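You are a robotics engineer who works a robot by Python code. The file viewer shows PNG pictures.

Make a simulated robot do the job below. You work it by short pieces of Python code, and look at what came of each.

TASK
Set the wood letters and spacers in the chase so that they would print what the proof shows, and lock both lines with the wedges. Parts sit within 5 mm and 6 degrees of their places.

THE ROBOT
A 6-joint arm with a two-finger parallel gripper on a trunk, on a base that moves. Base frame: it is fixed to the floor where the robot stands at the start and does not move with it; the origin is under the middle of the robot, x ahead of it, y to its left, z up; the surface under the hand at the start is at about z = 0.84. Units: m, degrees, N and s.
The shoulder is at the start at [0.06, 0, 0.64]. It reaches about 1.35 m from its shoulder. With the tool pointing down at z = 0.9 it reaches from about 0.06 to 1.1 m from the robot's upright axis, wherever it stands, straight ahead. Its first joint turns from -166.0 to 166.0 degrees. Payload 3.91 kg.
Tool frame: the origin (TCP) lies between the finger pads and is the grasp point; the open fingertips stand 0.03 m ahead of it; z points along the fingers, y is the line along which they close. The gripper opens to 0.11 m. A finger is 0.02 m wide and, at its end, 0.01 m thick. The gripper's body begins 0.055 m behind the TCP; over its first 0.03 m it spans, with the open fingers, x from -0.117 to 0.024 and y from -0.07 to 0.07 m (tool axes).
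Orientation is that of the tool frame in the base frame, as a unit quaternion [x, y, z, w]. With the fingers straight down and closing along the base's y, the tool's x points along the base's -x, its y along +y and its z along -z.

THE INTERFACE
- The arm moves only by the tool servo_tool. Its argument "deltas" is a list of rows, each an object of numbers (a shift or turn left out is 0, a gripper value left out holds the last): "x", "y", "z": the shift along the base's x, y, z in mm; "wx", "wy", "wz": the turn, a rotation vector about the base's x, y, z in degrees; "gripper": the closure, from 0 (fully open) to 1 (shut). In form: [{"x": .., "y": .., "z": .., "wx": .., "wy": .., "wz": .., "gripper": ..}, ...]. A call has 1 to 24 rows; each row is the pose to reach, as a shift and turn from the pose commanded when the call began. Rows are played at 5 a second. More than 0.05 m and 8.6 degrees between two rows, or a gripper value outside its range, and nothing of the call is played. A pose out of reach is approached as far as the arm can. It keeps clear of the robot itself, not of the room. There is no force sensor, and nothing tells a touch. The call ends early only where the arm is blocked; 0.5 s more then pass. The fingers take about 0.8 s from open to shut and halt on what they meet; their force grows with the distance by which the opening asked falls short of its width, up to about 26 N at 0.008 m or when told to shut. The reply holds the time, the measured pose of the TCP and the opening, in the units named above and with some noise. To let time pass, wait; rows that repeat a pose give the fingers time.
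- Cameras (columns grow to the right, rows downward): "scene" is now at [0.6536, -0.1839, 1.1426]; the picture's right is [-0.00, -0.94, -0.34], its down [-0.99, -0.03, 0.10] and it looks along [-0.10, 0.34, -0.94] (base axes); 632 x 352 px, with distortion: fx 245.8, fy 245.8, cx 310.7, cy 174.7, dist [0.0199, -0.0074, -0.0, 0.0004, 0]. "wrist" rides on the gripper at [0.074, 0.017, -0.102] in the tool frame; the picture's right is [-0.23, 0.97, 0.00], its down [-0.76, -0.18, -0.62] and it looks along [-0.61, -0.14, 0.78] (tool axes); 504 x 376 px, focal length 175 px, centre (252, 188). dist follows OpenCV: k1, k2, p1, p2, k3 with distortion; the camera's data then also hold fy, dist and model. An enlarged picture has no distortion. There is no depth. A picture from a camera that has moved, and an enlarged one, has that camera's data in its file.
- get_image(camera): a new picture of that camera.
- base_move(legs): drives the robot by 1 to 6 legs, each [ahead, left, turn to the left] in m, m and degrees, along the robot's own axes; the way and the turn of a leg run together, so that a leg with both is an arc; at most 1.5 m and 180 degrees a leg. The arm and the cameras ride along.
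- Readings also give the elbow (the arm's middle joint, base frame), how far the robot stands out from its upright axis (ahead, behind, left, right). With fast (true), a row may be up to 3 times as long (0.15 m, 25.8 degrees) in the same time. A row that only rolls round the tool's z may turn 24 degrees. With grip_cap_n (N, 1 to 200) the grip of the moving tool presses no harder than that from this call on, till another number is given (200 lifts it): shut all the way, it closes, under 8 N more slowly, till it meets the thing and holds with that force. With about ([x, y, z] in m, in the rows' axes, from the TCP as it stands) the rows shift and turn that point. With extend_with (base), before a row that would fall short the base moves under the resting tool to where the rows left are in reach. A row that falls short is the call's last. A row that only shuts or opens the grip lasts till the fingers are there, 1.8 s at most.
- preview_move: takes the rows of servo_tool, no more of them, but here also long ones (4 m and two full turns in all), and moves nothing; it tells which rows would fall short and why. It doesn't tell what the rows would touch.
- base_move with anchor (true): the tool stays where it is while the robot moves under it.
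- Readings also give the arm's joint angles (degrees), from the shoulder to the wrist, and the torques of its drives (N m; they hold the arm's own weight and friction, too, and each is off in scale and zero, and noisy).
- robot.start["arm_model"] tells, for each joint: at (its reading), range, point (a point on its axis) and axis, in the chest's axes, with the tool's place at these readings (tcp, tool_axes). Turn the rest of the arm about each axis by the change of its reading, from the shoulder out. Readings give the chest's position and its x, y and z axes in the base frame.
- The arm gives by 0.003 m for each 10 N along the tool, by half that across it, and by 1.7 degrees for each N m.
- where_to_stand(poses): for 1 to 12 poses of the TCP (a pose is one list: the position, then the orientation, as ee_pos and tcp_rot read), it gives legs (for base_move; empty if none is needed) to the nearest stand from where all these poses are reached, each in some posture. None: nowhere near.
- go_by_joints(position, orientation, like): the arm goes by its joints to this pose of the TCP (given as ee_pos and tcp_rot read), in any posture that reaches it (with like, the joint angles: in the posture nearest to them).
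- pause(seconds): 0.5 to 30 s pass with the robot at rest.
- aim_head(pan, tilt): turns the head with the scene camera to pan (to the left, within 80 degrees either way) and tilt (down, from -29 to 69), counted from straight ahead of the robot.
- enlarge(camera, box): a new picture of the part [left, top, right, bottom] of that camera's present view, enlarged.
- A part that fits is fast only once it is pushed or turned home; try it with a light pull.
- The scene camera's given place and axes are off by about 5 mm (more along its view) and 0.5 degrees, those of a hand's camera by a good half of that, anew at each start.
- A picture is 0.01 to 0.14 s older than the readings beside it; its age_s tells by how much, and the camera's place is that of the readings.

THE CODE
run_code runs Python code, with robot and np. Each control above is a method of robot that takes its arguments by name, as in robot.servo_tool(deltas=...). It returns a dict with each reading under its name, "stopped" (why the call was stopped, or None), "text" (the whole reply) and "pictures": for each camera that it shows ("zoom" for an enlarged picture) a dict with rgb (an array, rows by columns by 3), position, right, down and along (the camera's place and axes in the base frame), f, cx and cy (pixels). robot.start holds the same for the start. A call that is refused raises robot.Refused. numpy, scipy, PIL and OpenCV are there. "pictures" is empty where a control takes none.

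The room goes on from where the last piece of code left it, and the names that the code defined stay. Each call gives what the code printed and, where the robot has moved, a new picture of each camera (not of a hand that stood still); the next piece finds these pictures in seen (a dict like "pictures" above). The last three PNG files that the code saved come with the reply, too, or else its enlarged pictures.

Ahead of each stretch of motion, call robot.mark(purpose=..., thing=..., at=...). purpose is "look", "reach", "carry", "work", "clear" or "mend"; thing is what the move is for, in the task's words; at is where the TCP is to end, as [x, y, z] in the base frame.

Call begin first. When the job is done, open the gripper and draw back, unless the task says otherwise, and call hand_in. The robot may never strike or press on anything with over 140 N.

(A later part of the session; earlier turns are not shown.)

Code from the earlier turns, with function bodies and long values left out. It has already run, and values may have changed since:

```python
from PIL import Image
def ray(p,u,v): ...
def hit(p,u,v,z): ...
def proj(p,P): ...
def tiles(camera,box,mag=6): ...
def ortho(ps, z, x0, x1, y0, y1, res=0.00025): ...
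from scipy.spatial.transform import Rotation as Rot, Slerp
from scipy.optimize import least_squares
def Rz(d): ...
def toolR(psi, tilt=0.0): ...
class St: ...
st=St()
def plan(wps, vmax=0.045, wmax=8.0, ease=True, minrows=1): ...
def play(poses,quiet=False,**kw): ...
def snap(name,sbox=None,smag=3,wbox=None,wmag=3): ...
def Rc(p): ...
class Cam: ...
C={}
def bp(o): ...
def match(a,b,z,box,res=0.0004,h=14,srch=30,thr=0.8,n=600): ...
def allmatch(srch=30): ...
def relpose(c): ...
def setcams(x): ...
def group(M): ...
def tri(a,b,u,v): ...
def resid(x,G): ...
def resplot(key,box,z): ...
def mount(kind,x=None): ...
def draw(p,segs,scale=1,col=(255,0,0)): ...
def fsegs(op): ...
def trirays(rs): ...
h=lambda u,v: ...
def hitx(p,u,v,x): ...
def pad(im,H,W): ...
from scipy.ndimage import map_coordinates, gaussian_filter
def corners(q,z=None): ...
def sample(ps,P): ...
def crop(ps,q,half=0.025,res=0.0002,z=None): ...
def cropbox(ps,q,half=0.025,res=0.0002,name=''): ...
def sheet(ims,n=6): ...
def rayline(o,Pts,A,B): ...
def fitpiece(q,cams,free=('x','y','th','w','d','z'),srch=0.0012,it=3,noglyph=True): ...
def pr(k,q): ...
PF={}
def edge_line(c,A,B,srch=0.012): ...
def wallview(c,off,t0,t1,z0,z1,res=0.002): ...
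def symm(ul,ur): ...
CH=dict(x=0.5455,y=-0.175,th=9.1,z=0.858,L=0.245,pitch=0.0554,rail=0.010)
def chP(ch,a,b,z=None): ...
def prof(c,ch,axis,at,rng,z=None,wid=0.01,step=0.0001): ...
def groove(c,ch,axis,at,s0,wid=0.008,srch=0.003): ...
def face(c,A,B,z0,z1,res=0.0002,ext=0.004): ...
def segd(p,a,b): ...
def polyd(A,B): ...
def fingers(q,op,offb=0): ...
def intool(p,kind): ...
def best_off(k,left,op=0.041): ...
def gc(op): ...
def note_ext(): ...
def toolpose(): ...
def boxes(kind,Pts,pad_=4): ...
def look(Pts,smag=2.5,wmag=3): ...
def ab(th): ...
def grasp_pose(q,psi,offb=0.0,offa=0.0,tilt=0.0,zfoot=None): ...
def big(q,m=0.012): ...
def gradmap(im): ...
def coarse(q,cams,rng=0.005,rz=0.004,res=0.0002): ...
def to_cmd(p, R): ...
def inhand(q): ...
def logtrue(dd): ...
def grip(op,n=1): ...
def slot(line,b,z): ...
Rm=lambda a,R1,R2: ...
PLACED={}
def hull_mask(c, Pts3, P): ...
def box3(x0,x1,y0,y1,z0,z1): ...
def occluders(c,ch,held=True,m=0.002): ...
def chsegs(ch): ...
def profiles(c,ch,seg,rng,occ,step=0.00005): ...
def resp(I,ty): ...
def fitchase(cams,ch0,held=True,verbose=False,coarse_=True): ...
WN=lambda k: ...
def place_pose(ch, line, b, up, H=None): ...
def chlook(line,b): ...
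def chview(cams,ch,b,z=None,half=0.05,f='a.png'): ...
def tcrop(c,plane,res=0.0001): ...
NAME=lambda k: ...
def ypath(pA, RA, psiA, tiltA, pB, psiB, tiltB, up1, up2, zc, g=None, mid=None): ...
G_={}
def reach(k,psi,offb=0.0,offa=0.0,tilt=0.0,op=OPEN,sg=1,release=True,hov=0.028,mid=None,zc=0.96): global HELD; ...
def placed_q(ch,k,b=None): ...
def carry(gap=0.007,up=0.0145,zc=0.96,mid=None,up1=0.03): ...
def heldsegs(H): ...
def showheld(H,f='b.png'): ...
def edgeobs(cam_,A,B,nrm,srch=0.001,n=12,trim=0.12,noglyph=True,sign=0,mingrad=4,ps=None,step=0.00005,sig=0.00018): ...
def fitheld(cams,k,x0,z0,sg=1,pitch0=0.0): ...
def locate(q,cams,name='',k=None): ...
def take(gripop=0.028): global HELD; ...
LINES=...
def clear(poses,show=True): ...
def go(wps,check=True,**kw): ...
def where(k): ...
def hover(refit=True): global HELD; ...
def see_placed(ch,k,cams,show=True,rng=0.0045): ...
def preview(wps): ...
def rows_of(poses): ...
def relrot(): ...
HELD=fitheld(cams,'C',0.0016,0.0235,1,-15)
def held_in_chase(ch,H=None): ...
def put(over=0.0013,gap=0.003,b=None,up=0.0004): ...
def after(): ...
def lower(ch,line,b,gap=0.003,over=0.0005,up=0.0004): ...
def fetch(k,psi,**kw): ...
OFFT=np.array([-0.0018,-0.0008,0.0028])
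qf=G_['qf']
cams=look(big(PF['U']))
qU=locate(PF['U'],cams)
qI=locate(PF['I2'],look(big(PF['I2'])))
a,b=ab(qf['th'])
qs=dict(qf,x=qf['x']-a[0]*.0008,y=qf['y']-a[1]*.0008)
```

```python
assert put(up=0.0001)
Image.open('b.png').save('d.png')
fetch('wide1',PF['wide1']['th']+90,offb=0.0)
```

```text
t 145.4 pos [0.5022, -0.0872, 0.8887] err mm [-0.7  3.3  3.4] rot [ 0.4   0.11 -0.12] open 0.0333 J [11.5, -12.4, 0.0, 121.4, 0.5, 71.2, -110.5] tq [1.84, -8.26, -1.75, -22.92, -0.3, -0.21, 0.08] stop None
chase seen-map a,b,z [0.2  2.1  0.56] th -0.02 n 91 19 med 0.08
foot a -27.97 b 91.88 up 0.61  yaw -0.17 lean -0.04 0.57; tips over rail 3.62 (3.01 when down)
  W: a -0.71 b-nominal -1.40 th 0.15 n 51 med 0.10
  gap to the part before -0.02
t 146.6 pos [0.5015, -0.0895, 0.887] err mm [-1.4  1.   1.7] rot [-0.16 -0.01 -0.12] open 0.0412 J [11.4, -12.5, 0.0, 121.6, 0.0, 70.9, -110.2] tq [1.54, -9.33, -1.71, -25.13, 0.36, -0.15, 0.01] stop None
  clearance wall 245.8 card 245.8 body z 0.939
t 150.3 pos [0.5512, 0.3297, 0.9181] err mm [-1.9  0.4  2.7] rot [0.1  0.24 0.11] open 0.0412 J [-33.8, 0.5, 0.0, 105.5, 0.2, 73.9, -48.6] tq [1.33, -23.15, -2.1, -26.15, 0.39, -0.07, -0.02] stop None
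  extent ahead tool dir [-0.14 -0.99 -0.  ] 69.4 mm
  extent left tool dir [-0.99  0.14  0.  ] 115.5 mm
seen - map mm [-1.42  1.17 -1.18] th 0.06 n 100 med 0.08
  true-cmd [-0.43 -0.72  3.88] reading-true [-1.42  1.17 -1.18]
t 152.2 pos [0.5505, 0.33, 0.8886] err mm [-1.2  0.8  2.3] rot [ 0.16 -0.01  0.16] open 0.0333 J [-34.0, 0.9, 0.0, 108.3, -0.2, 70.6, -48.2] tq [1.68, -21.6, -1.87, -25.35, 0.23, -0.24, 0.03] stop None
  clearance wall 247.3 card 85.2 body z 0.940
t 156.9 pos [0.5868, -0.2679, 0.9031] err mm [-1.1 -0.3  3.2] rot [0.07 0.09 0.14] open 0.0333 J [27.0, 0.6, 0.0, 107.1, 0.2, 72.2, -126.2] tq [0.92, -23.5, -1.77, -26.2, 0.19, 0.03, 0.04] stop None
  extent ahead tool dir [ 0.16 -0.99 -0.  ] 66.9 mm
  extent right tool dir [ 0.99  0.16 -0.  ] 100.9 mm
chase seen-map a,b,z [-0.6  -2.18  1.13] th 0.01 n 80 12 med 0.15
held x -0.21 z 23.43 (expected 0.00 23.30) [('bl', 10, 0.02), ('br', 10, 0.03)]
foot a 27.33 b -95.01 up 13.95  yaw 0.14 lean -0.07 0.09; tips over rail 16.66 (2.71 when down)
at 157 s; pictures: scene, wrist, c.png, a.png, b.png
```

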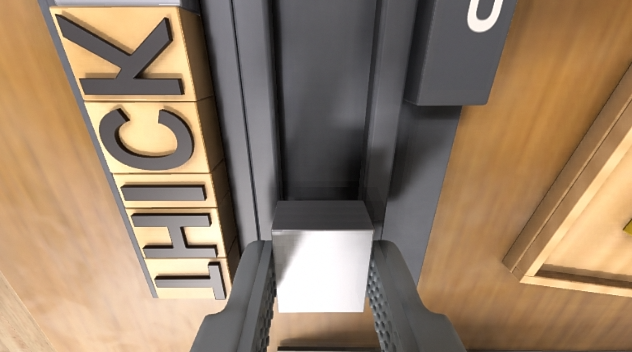

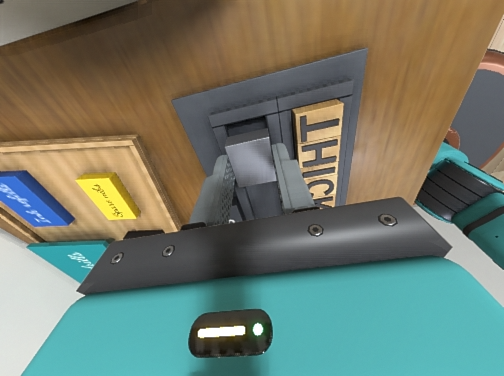

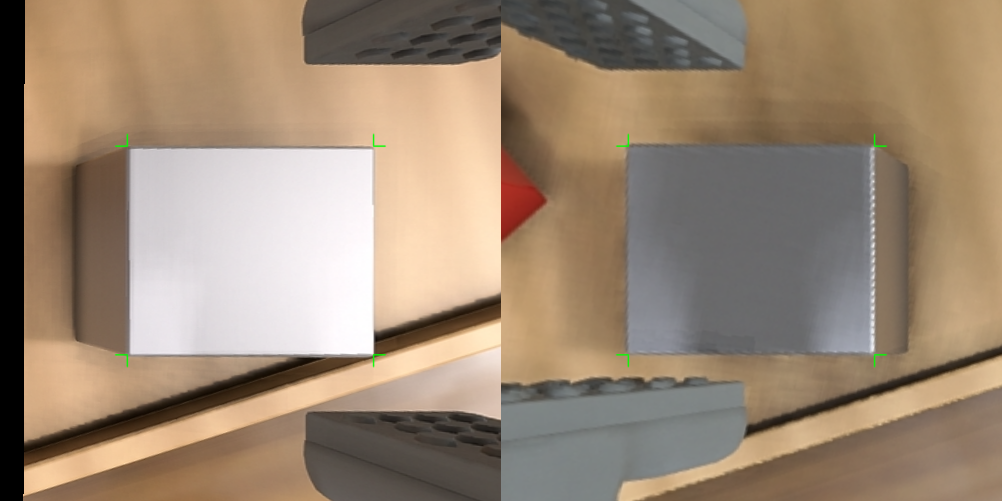

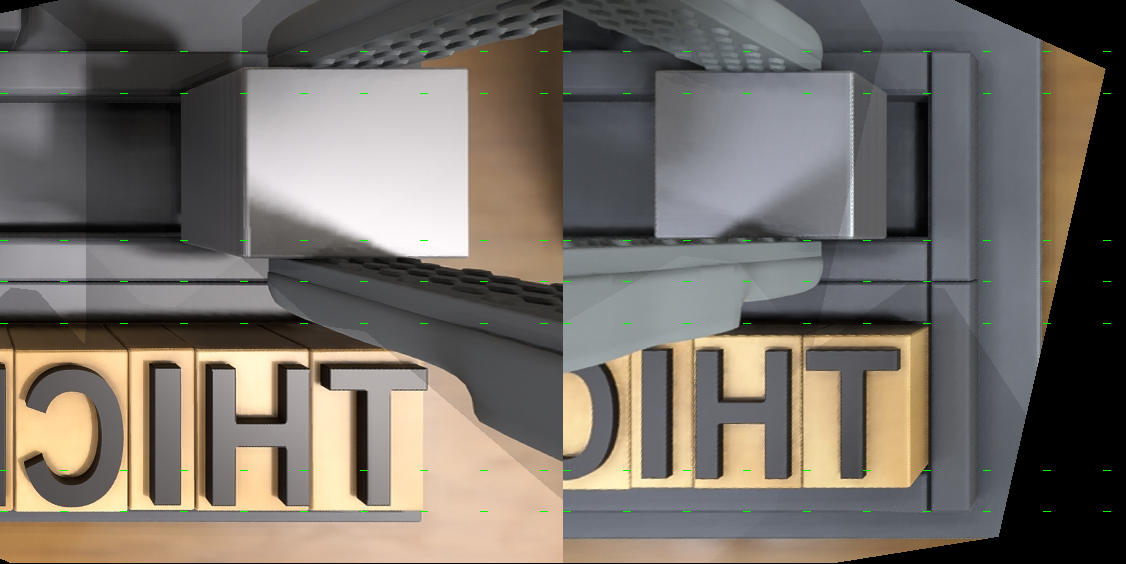

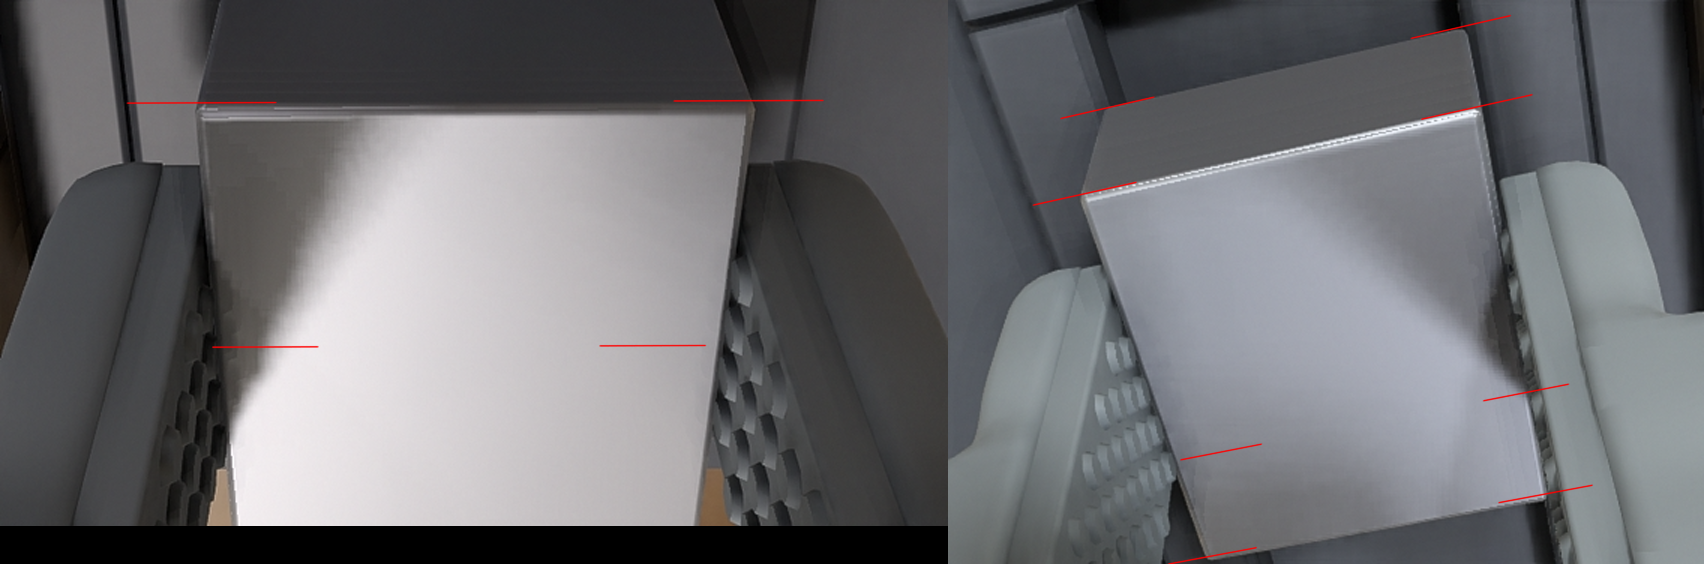

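```python
for k in LINES[2][:-1]: PLACED[k]=(2,where(k)[1])
ch=G_['ch']; _=fitchase(G_['cams'],ch,verbose=True,coarse_=False)
for k in('T2','H2'):
    q=placed_q(ch,k); qf=fitpiece(q,G_['cams'],free=('x','y','th','z'),srch=0.001); d=np.array([qf[i]-q[i] for i in 'xyz']); a,b=ab(ch['th']); print(k,d@a*1e3,d@b*1e3,d[2]*1e3,qf['n'],qf['rms'])
```

```text
scene ('g', 'a', 0.0, 0.0) 8 -0.03 0.04
scene ('e', 'a', -0.009000000000000001, 0.0) 9 0.26 0.09
scene ('e', 'a', -0.01, -0.001) 10 0.21 0.2
scene ('e', 'a', 0.0552, 0.0) 5 -0.11 0.04
scene ('e', 'a', 0.0462, 0.0) 6 -0.08 0.09
scene ('e', 'a', 0.009000000000000001, 0.0) 6 0.09 0.04
scene ('e', 'a', 0.0452, -0.001) 6 0.28 0.08
scene ('e', 'a', 0.01, -0.001) 5 -0.35 0.05
wrist ('g', 'a', 0.0, 0.0) 2 -0.07 0.0
wrist ('e', 'a', -0.0552, 0.0) 12 -0.29 0.09
wrist ('e', 'a', -0.009000000000000001, 0.0) 3 -0.24 0.32
wrist ('e', 'b', -0.1327, 0.0) 8 -0.08 0.08
wrist ('e', 'b', -0.1237, 0.0) 4 0.12 0.0
wrist ('e', 'a', 0.0552, 0.0) 2 0.28 0.0
wrist ('e', 'a', 0.0462, 0.0) 3 -0.28 0.02
wrist ('e', 'a', 0.0452, -0.001) 4 0.16 0.0
chase seen-map a,b,z [ 0.02 -0.01  0.01] th -0.02 n 81 12 med 0.16
T2 -0.11993270283627135 0.2708228068728117 0.14671378619224296 76 0.031140007330411418
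H2 -0.2790888238837568 0.03659775849967023 -0.027148704296653392 77 0.057109021177203186
at 157 s; pictures: none, as the robot has not moved
```

```python
psi=PF['T1']['th']+270
for al,ob in[(17,-0.001),(19,-0.001)]:
    pg,Rg=grasp_pose(PF['T1'],psi,ob,0,al); clear([(pg,Rg,gc(0.041))])
    Ht=dict(k='T1',x=0.003,z=0.024,pitch=-al,sg=-1); pp,Rp=place_pose(CH,1,where('T1')[1],0,Ht); clear([(pp,Rp,gc(0.041))])
print(put(up=0.0001))
```

```text
clearance wall 12.6 card 546.0 body z 0.895
  clearance wall 310.0 card 30.0 body z 0.893
  clearance wall 17.5 card 546.0 body z 0.891
  clearance wall 309.9 card 26.9 body z 0.888
t 158.1 pos [0.5888, -0.2753, 0.888] err mm [-0.7  1.1  1.9] rot [0.46 0.36 0.28] open 0.0333 J [27.6, 1.5, 0.0, 107.6, 0.3, 71.0, -126.9] tq [1.94, -23.36, -1.6, -26.92, -0.53, -0.95, 0.05] stop None
chase seen-map a,b,z [-2.62 -2.06  4.62] th -0.14 n 15 8 med 0.05
foot a 30.91 b -100.25 up -5.77  yaw 0.28 lean -0.21 0.42; tips over rail -3.11 (2.65 when down)
  gap to the part before 2.45
False
at 158 s; pictures: scene, wrist, b.png
```

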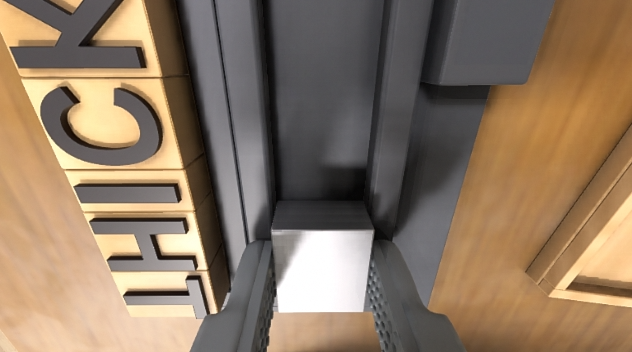

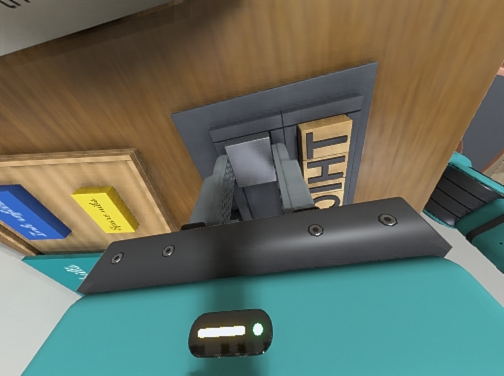

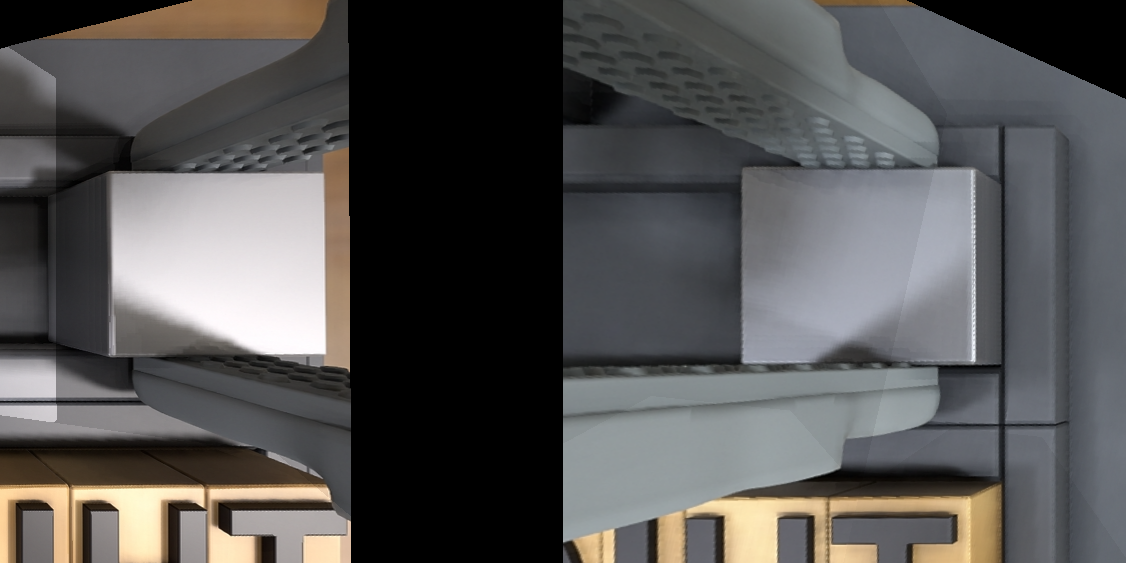

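```python
_fitchase=fitchase
import io,contextlib
def fitchase(cams,ch0,held=True,verbose=False,coarse_=True):
    if not coarse_: return _fitchase(cams,ch0,held,verbose,False)
    a,b=ab(ch0['th']); segs=chsegs(ch0); D=[]
    for c in cams:
        occ=occluders(c,ch0,held)
        for sg in segs:
            m,s,I,nrm=profiles(c,ch0,sg,0.0065,occ)
            if len(m): D.append((c,sg,m,s,gaussian_filter(np.minimum(resp(I,sg[0]),0.12 if sg[0]=='g' else 0.04).sum(0),3),nrm))
    def score(ax,u,dz):
        sc=np.zeros(np.broadcast(u,dz).shape)
        for c,sg,m,s,Rr,nrm in D:
            if sg[1]!=ax: continue
            lat=(m[0]-c.p)@nrm; hh=c.p[2]-m[0,2]; sc+=np.interp((lat+u)*hh/(hh-dz)-lat,s,Rr)*(3 if sg[0]=='g' else 1)
        return sc
    U,Z=np.meshgrid(np.arange(-.0035,.0035,.0001),np.arange(-.003,.003,.0001)); sc=score('a',U,Z); best=None
    for t in range(3):
        j=sc.argmax(); da,dz=U.ravel()[j],Z.ravel()[j]; sc[(np.abs(U-da)<.0006)&(np.abs(Z-dz)<.0009)]=-1
        u=np.arange(-.004,.004,.0001); sb=score('b',u,dz+0*u); db=u[sb.argmax()] if sb.max()>0 else 0
        ch=dict(ch0); ch['x'],ch['y'],_=chP(ch0,da,db); ch['z']+=dz
        with contextlib.redirect_stdout(io.StringIO()): ch=_fitchase(cams,ch,held,False,False)
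        if best is None or ch['na']+ch['nb']>best['na']+best['nb']+4: best=ch
    ch=best; d=np.array([ch[i]-ch0[i] for i in 'xyz']); print('chase seen-map a,b,z',np.round([d@a*1e3,d@b*1e3,d[2]*1e3],2),'th',round(ch['th']-ch0['th'],2),'n',ch['na'],ch['nb'])
    p,R=cams[0].tool; bt=(p-[ch['x'],ch['y'],0])@b
    if (p-[ch['x'],ch['y'],0])@a>0:
        ks=sorted([k for k in LINES[2] if k in PLACED and k[0].isupper()],key=lambda k:abs(PLACED[k][1]-bt+0.01))[:2]; out=[]
        for k in ks:
            q=placed_q(ch,k)
            try: qf=fitpiece(q,cams,free=('x','y','th','z'),srch=0.0012); dd=np.array([qf[i]-q[i] for i in 'xyz']); out.append((k,round(dd@a*1e3,2),round(dd@b*1e3,2),round(dd[2]*1e3,2),qf['n']))
            except Exception as e: pass
        print('  check on line 2 (a,b,z,n):',out)
    return ch
print(after())
```

```text
chase seen-map a,b,z [-0.81  0.43 -3.17] th -0.08 n 14 8
  check on line 2 (a,b,z,n): [('T2', 0.76, -0.21, 2.26, 72), ('H2', 0.47, -0.29, 1.94, 74)]
foot a 29.00 b -102.77 up 2.02  yaw 0.22 lean -0.21 0.42; tips over rail 4.67 (2.65 when down)
  gap to the part before -0.07
False
at 158 s; pictures: b.png
```

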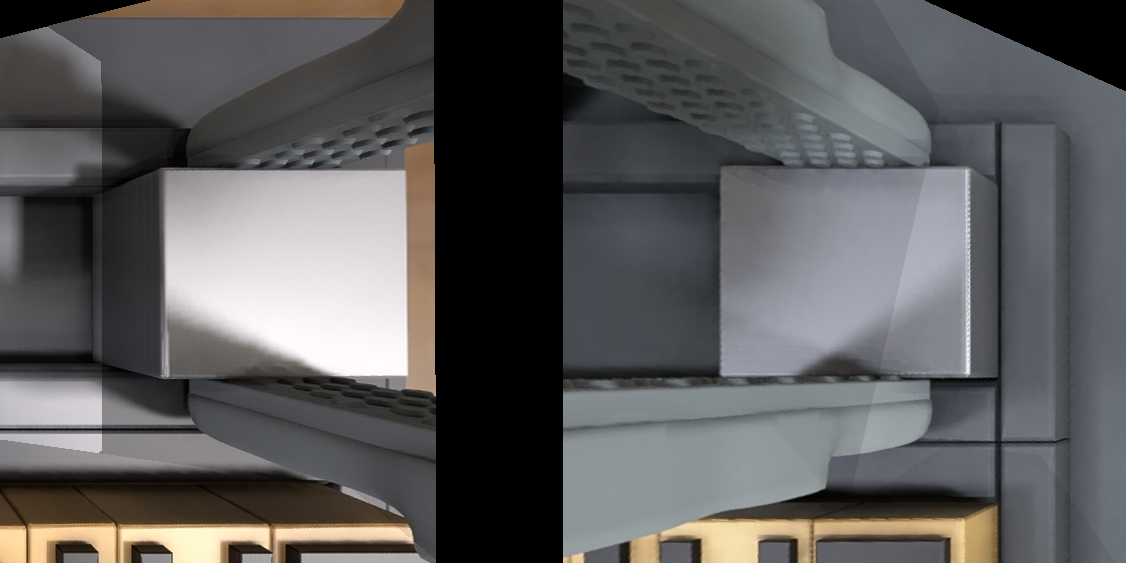

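```python
_occ=occluders
def occluders(c,ch,held=True,m=0.002):
    return [B for B in _occ(c,ch,held,m) if ((B-c.p)@c.R[:,2]).min()>0.012]
print(after())
```

```text
chase seen-map a,b,z [ 0.14 -0.28 -0.97] th -0.18 n 68 8
  check on line 2 (a,b,z,n): [('T2', 0.16, 0.27, 0.38, 72), ('H2', -0.32, 0.37, -0.25, 74)]
foot a 28.21 b -102.02 up -0.18  yaw 0.31 lean -0.21 0.42; tips over rail 2.47 (2.65 when down)
  gap to the part before 0.68
True
at 158 s; pictures: b.png
```

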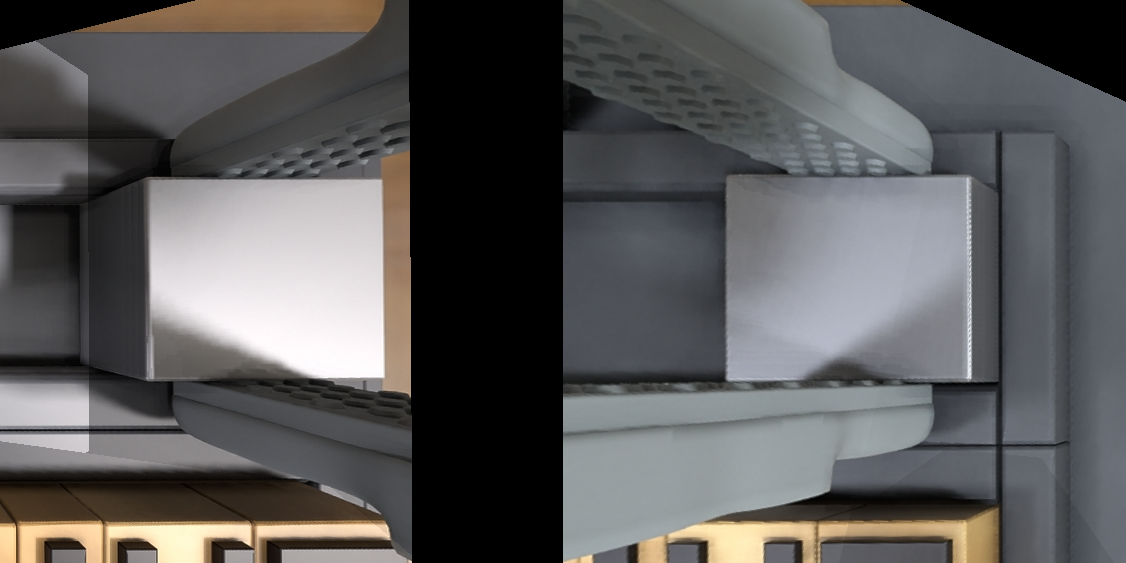

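```python
pg,Rg=grasp_pose(PF['T1'],psi,-0.001,0,17)
W=ypath(st.p.copy(),st.R,st.psi,st.tilt,pg+[0,0,.028]-OFFT,psi,17,0.025,0.015,0.96,gc(0.041)); clear(plan(W))
if preview(W): reach('T1',psi,offb=-0.001,tilt=17,sg=-1)
```

```text
clearance wall 10.7 card 77.7 body z 0.920
  preview: every row is in reach
t 158.8 pos [0.5892, -0.2753, 0.8893] err mm [-0.3  1.1  3.2] rot [-0.1   0.24  0.28] open 0.0412 J [27.5, 1.4, 0.0, 107.6, -0.1, 70.8, -126.7] tq [0.77, -22.48, -1.87, -25.56, 0.17, -0.08, 0.04] stop None
  clearance wall 10.7 card 77.7 body z 0.920
t 163.4 pos [0.8026, 0.3152, 0.9189] err mm [0.5 0.4 2.7] rot [-0.11  0.32  0.09] open 0.0412 J [-24.8, 15.5, 0.0, 87.7, -7.6, 61.4, -153.9] tq [1.11, -38.2, -1.98, -25.87, 0.06, -0.45, 0.0] stop None
  extent ahead tool dir [0.96 0.02 0.29] 64.0 mm
  extent left tool dir [ 0.02 -1.    0.01] 65.4 mm
seen - map mm [3.15 0.89 0.03] th -0.19 n 92 med 0.06
  true-cmd [-2.65 -0.44  2.64] reading-true [3.15 0.89 0.03]
at 163 s; pictures: scene, wrist, a.png
```

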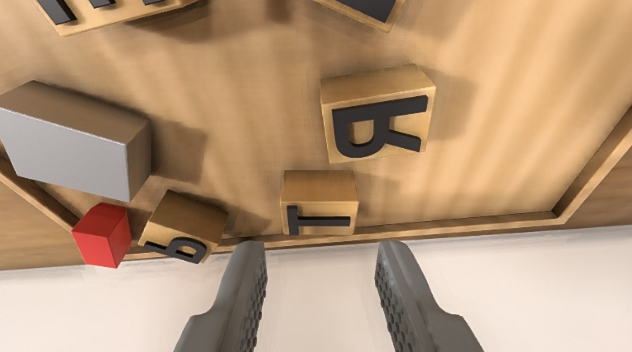

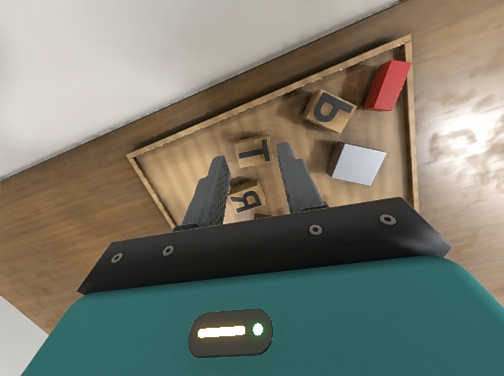

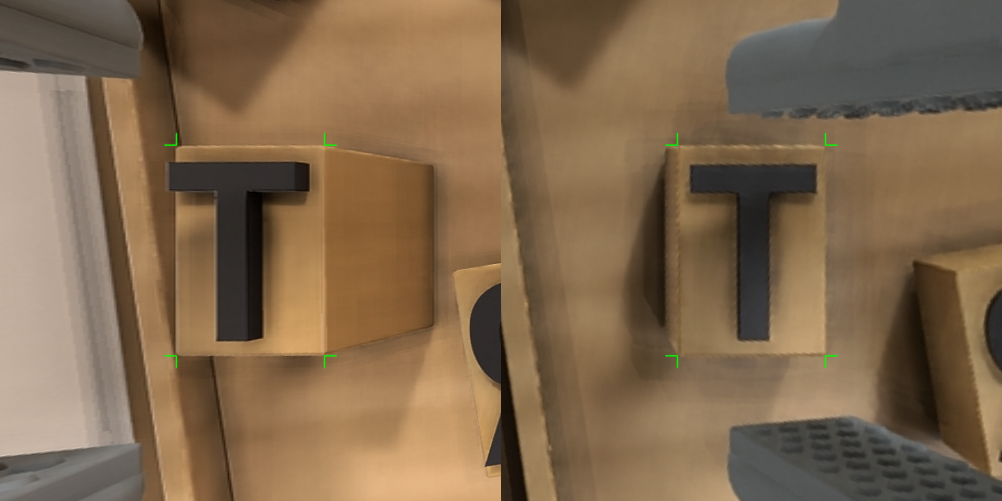

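```python
take(); carry(); showheld(HELD)
```

```text
t 165.7 pos [0.8024, 0.3136, 0.8909] err mm [-0.6 -0.8  2.5] rot [ 0.08  0.3  -0.05] open 0.0333 J [-24.7, 15.9, 0.0, 90.1, -7.8, 58.3, -153.0] tq [1.23, -38.49, -1.8, -25.6, 0.01, -0.51, 0.03] stop None
  clearance wall 10.6 card 40.9 body z 0.905
t 169.9 pos [0.6936, 0.037, 0.9629] err mm [-0.9  0.6  2.9] rot [-0.05  0.06  0.03] open 0.0333 J [-7.0, 7.8, 0.0, 93.2, -11.8, 91.2, -43.1] tq [0.87, -29.96, -1.73, -26.08, -0.05, -0.08, -0.03] stop None
t 174.6 pos [0.5832, -0.2452, 0.9043] err mm [-1.2  0.5  3.4] rot [-0.27 -0.17  0.14] open 0.0333 J [29.7, 2.8, 0.0, 105.4, 13.1, 82.5, 48.0] tq [1.01, -24.45, -1.69, -25.1, 0.43, 0.08, 0.06] stop None
  extent ahead tool dir [-0.15  0.99 -0.04] 74.4 mm
  extent right tool dir [-0.95 -0.16 -0.28] 139.6 mm
chase seen-map a,b,z [-0.17 -2.97  1.18] th 0.04 n 90 7
  check on line 2 (a,b,z,n): [('H2', -0.83, 1.78, -0.28, 40), ('I1', -0.74, -0.53, -0.38, 49)]
held x 2.00 z 25.82 (expected 2.82 24.21) [('bl', 10, 0.05), ('br', 10, 0.02)]
foot a 27.04 b -62.29 up 12.36  yaw 0.11 lean 0.13 -0.29; tips over rail 16.21 (3.85 when down)
  wide1: a 0.37 b-nominal 1.95 th -0.18 n 51 med 0.04
at 175 s; pictures: scene, wrist, a.png, b.png
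```

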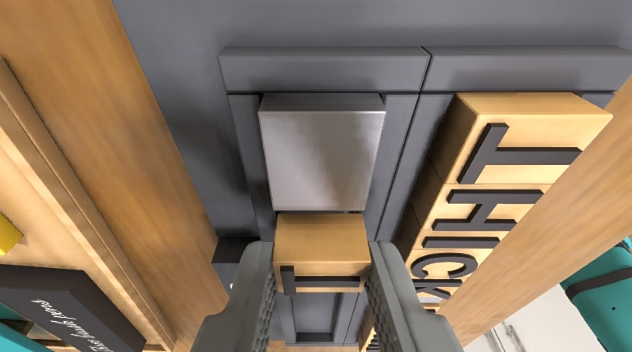

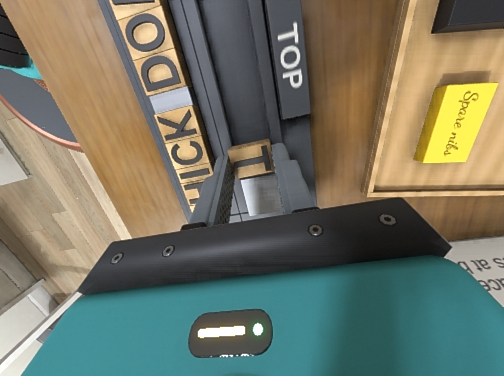

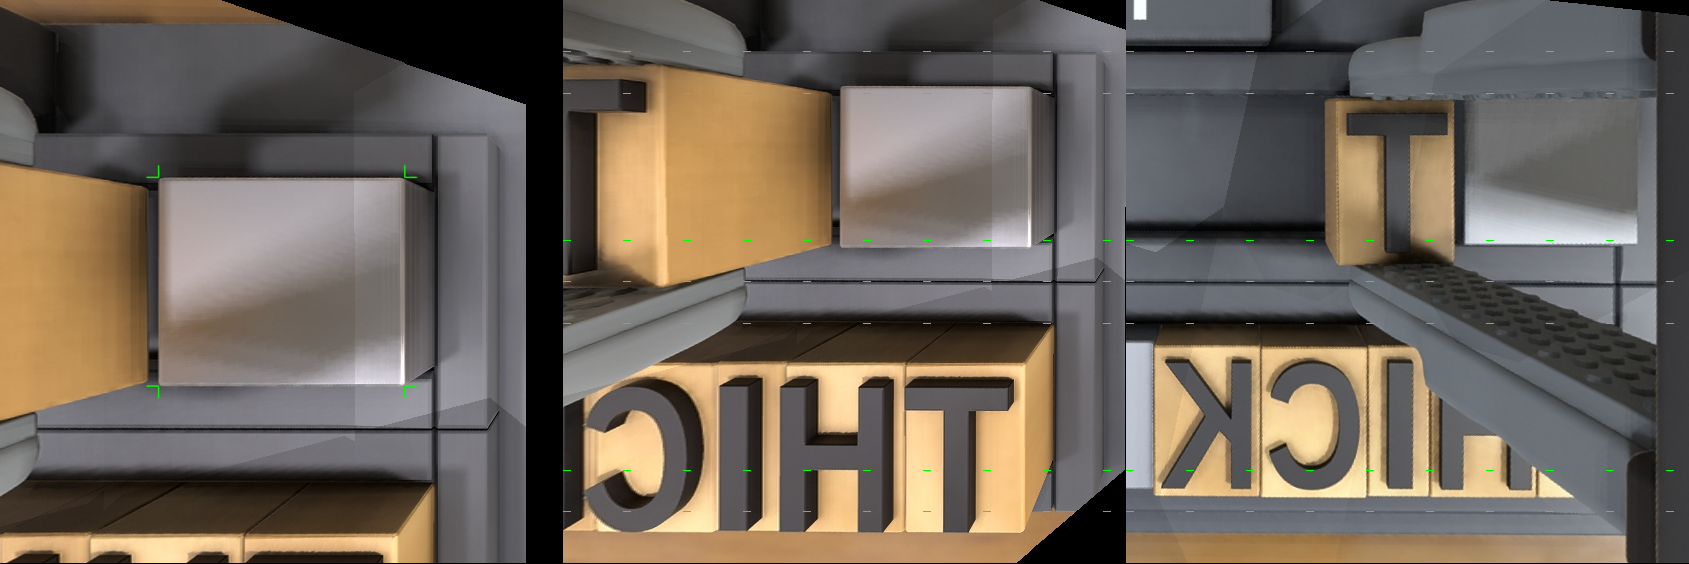

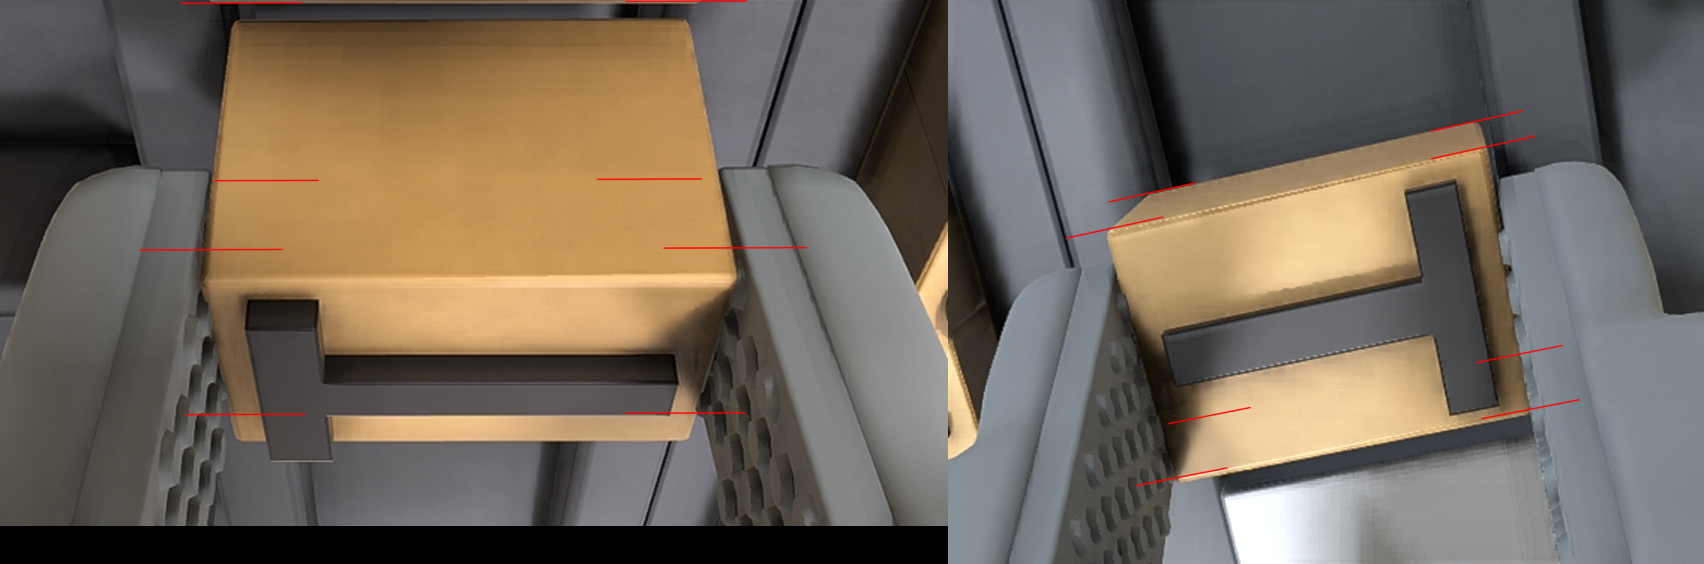

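```python
import inspect
def fitheld(cams,k,x0,z0,sg=1,pitch0=0.0,rng=0.0025):
    q=PF[k]; w=q['w']/2; hh=q['h']-0.0001; v=np.array([x0*1e3,z0*1e3+0.5]); Rp=Rot.from_euler('y',pitch0,degrees=True)
    def edges(v):
        o=np.array([v[0],0,v[1]])*1e-3; wb=w if k[:3]!='wed' else w-0.0018
        return {nm:[o+Rp.apply([xx,yy,zz]) for yy in(-.013,.013)] for nm,xx,zz in(('bl',-wb,hh),('br',wb,hh))}
    def meas(c,v,srch):
        p,R=c.tool; nm='bl' if c.kind=='scene' else 'br'
        A,B=[p+R.apply(e) for e in edges(v)[nm]]; nn=np.cross(B-A,(A+B)/2-c.p); nn/=np.linalg.norm(nn)
        top=p+R.apply([v[0]*1e-3,0,v[1]*1e-3])
        if (top-A)@nn<0: nn=-nn     # nn points onto the part
        s=np.arange(-srch,srch,0.00004); t=np.linspace(0,1,40)
        I=sample(c.cur(),A+t[:,None,None]*(B-A)+s[None,:,None]*nn).mean(0)
        g=np.linalg.norm(gaussian_filter(I,(3,0),order=(1,0),mode='nearest'),axis=1)
        pk=[j for j in range(3,len(s)-3) if g[j]>=g[j-1] and g[j]>g[j+1] and g[j]>0.45*g.max()]
        j=max(pk)   # the strong edge nearest to the part's side face
        return c,nm,A+np.linspace(0,1,5)[:,None]*(B-A)+s[j]*nn
    obs=[meas(c,v,rng) for c in cams]
    def rs(v):
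        E=edges(v); return [rayline(c.p,Pn,*[c.tool[0]+c.tool[1].apply(e) for e in E[nm]])*1000 for c,nm,Pn in obs]
    v=least_squares(lambda u:np.r_[np.hstack(rs(u)),(u-v)*0.03],v).x
    print('held x %.2f z %.2f (expected %.2f %.2f)'%(v[0],v[1],x0*1e3,z0*1e3))
    return dict(k=k,x=v[0]*1e-3,z=v[1]*1e-3,pitch=pitch0,sg=sg)
HELD=fitheld(G_['cams'],'T1',0.0028,0.0242,-1,-17,rng=0.0016); showheld(HELD); held_in_chase(G_['ch'])
_=fitchase(G_['cams'],G_['ch'],verbose=True,coarse_=False)
q=placed_q(G_['ch'],'wide1',G_['bprev']); qf=fitpiece(q,G_['cams'],free=('x','y','th','z'),srch=0.001,noglyph=False); print((qf['z']-q['z'])*1e3,qf['n'],qf['rms'])
for k in('K','C','T2'):
    q=placed_q(G_['ch'],k,PLACED[k][1]+0.001); qf=fitpiece(q,G_['cams'],free=('x','y','th','z'),srch=0.0012); d=np.array([qf[i]-q[i] for i in 'xyz']); a,b=ab(CH['th']); print(k,d@a*1e3,d@b*1e3+1,d[2]*1e3,qf['n'],qf['rms'])
```

```text
held x 2.01 z 25.82 (expected 2.80 24.20)
foot a 27.04 b -62.27 up 12.37  yaw 0.11 lean 0.13 -0.29; tips over rail 16.21 (3.85 when down)
scene ('g', 'a', 0.0, 0.0) 8 -0.12 0.16
scene ('e', 'a', -0.009000000000000001, 0.0) 6 0.18 0.12
scene ('e', 'a', -0.01, -0.001) 10 0.07 0.18
scene ('e', 'b', -0.1327, 0.0) 5 -0.02 0.05
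scene ('e', 'a', 0.0552, 0.0) 8 0.03 0.14
scene ('e', 'a', 0.0462, 0.0) 1 -0.41 0.0
scene ('e', 'a', 0.0452, -0.001) 4 -0.12 0.02
scene ('e', 'a', 0.01, -0.001) 2 0.26 0.05
wrist ('g', 'a', 0.0, 0.0) 9 0.28 0.19
wrist ('e', 'a', -0.0552, 0.0) 11 -0.12 0.1
wrist ('e', 'a', -0.009000000000000001, 0.0) 3 0.22 0.06
wrist ('e', 'a', -0.01, -0.001) 7 -0.1 0.2
wrist ('e', 'a', 0.0462, 0.0) 7 -0.06 0.07
wrist ('e', 'a', 0.009000000000000001, 0.0) 8 0.13 0.17
wrist ('e', 'a', 0.0452, -0.001) 7 0.04 0.09
wrist ('e', 'a', 0.01, -0.001) 4 -0.28 0.06
chase seen-map a,b,z [-0.01 -0.47  0.06] th 0.01 n 95 5 med 0.13
0.284542665516585 96 0.07437234834986975
K -0.6752507330419706 1.1658983548635893 -0.3745919098835371 64 0.02699430754510979
C -0.713886472625181 1.3747342206647999 0.15907967399397815 86 0.0705654021344817
T2 -0.1880901501348399 1.3917481867647794 0.27829688932956564 32 0.023944863518056442
at 175 s; pictures: b.png
```

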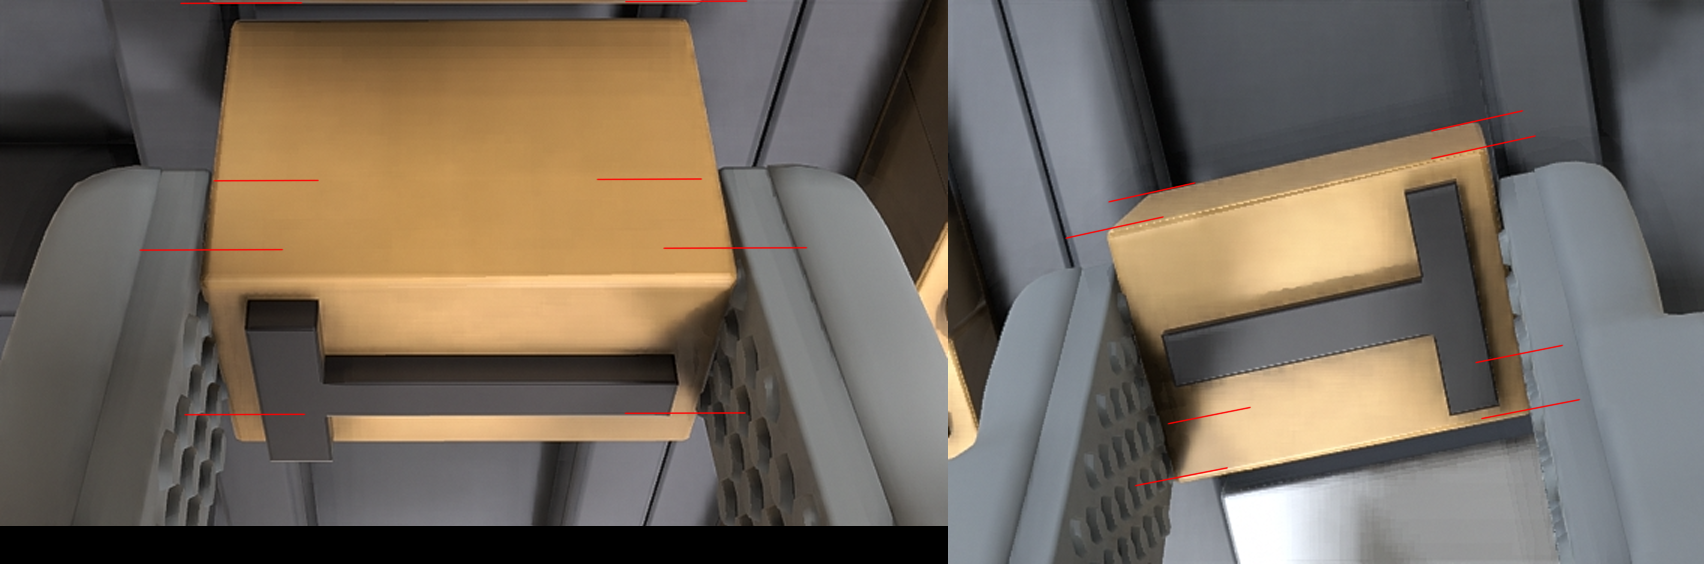

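```python
HELD=fitheld(G_['cams'],'T1',0.0025,0.0236,-1,-17,rng=0.0008); showheld(HELD); held_in_chase(G_['ch']); print(G_['b'],where('T1'))
```

```text
held x 2.64 z 24.38 (expected 2.50 23.60)
foot a 27.04 b -62.08 up 13.93  yaw 0.11 lean 0.13 -0.29; tips over rail 16.21 (2.28 when down)
-0.06874736279313899 (1, -0.0707, 'wide1')
at 175 s; pictures: b.png
```

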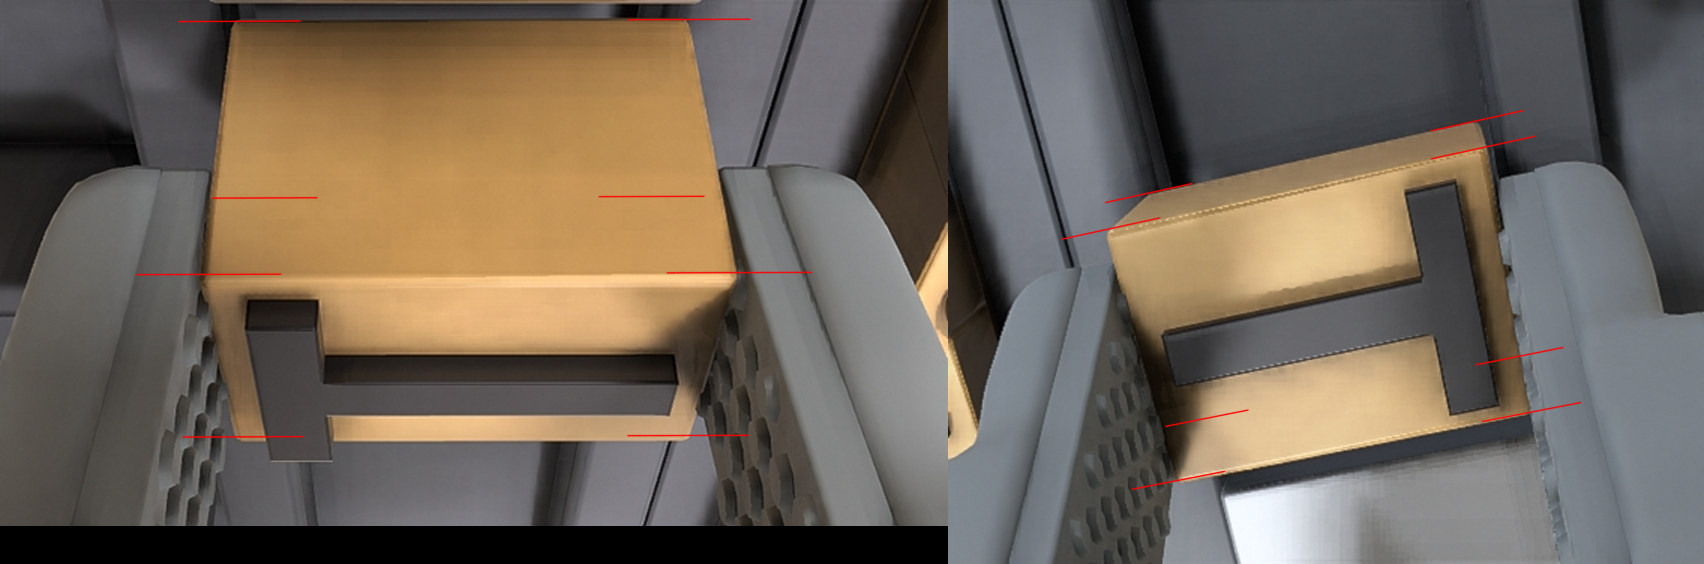

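```python
print(put(over=0.0015,up=0.0001))
for k in('H1','H2'):
  for c in('w6','s3'):
    im=crop(C[c].cur(),PF[k],0.02,0.00005,z=PF[k]['z']+0.001).astype(float); d=(im[...,0]-im[...,2]); res=[]
    for u0,u1 in((385,415),(235,275),(525,565)):
        pr_=d[:,u0:u1].mean(1); dk=np.clip((np.percentile(pr_[100:700],95)*0.5-pr_)/10+.5,0,1) if u0==385 else np.clip((35-pr_)/10+.5,0,1); dk[:75]=0; dk[725:]=0
        res.append(round((400-(dk*np.arange(len(dk))).sum()/dk.sum())*0.05,2))
    print(k,c,'bar, stems centre (mm, up +)',res)
```

```text
t 175.8 pos [0.5842, -0.2523, 0.8896] err mm [-2.2  1.6  2.6] rot [ 0.18 -0.12 -0.3 ] open 0.0333 J [30.4, 3.8, 0.0, 105.9, 13.7, 81.8, 47.4] tq [2.85, -24.01, -1.73, -26.28, -0.27, -1.23, 0.0] stop None
chase seen-map a,b,z [-0.67 -3.25 -0.43] th -0.21 n 78 7
  check on line 2 (a,b,z,n): [('H2', -0.49, -0.6, -0.49, 56), ('I1', -0.52, 0.01, -0.71, 37)]
foot a 27.82 b -65.35 up -0.21  yaw -0.23 lean 0.02 0.45; tips over rail 1.93 (2.15 when down)
  wide1: a 0.43 b-nominal 4.44 th -0.05 n 48 med 0.07
  gap to the part before 0.91
True
H1 w6 bar, stems centre (mm, up +) [-0.57, -0.13, -0.21]
H1 s3 bar, stems centre (mm, up +) [-0.46, -0.11, -0.24]
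H2 w6 bar, stems centre (mm, up +) [0.93, 0.35, 0.44]
H2 s3 bar, stems centre (mm, up +) [0.7, 0.35, 0.42]
at 176 s; pictures: scene, wrist, b.png
```

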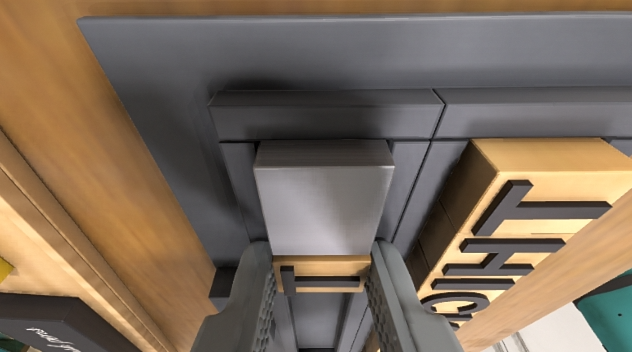

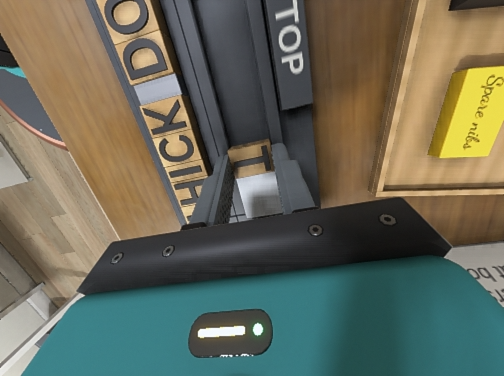

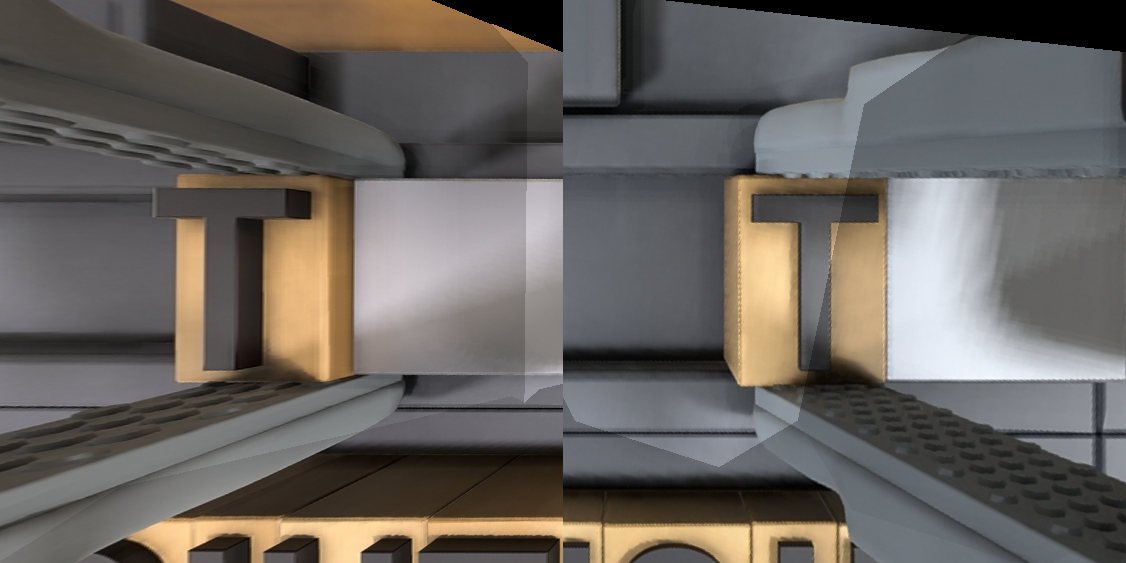

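```python
PLACED['wide1']=(1,where('wide1')[1]); PLACED['T1']=(1,where('T1')[1])
PF['H1']['th']+=180
def room(k,others,op=0.041):
    qf=G_['qf']; a,b=ab(qf['th']); qs=dict(qf,x=qf['x']+a[0]*G_['offa'],y=qf['y']+a[1]*G_['offa'])
    for o in others:
        try: qo=locate(PF[o],look(big(PF[o]))); print('  room to',o,[round(polyd(f,corners(qo))*1e3,1) for f in fingers(qs,op,G_['offb'])])
        except Exception as e: print(o,e)
reach('H1',PF['H1']['th']-270,offb=0.001,offa=-0.0005); room('H1',['wedge2','I2'])
```

```text
t 176.4 pos [0.5842, -0.2538, 0.8883] err mm [-2.2  0.1  1.3] rot [-0.15 -0.01 -0.11] open 0.0416 J [30.4, 3.8, 0.0, 105.9, 13.4, 81.6, 47.5] tq [0.68, -26.39, -1.84, -24.88, 0.42, 0.07, 0.07] stop None
  clearance wall 151.0 card 33.6 body z 0.904
t 180.9 pos [0.6324, 0.3837, 0.9176] err mm [-0.7  1.2  2.4] rot [-0.29 -0.18 -0.03] open 0.0416 J [-33.9, 9.6, 0.0, 94.8, -0.3, 75.5, 148.9] tq [1.19, -32.0, -1.92, -25.4, 0.17, 0.04, 0.01] stop None
  extent ahead tool dir [0.42 0.91 0.  ] 73.1 mm
  extent left tool dir [ 0.91 -0.42 -0.01] 85.6 mm
seen - map mm [0.36 1.89 0.01] th -0.28 n 80 med 0.05
  true-cmd [-1.03 -0.68  2.39] reading-true [0.36 1.89 0.01]
seen - map mm [ 0.46  2.09 -0.79] th 0.42 n 67 med 0.06
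  room to wedge2 [3.8, 54.8]
seen - map mm [-0.28  2.1   0.49] th 0.07 n 70 med 0.07
  room to I2 [51.4, 6.5]
at 181 s; pictures: scene, wrist, a.png
```

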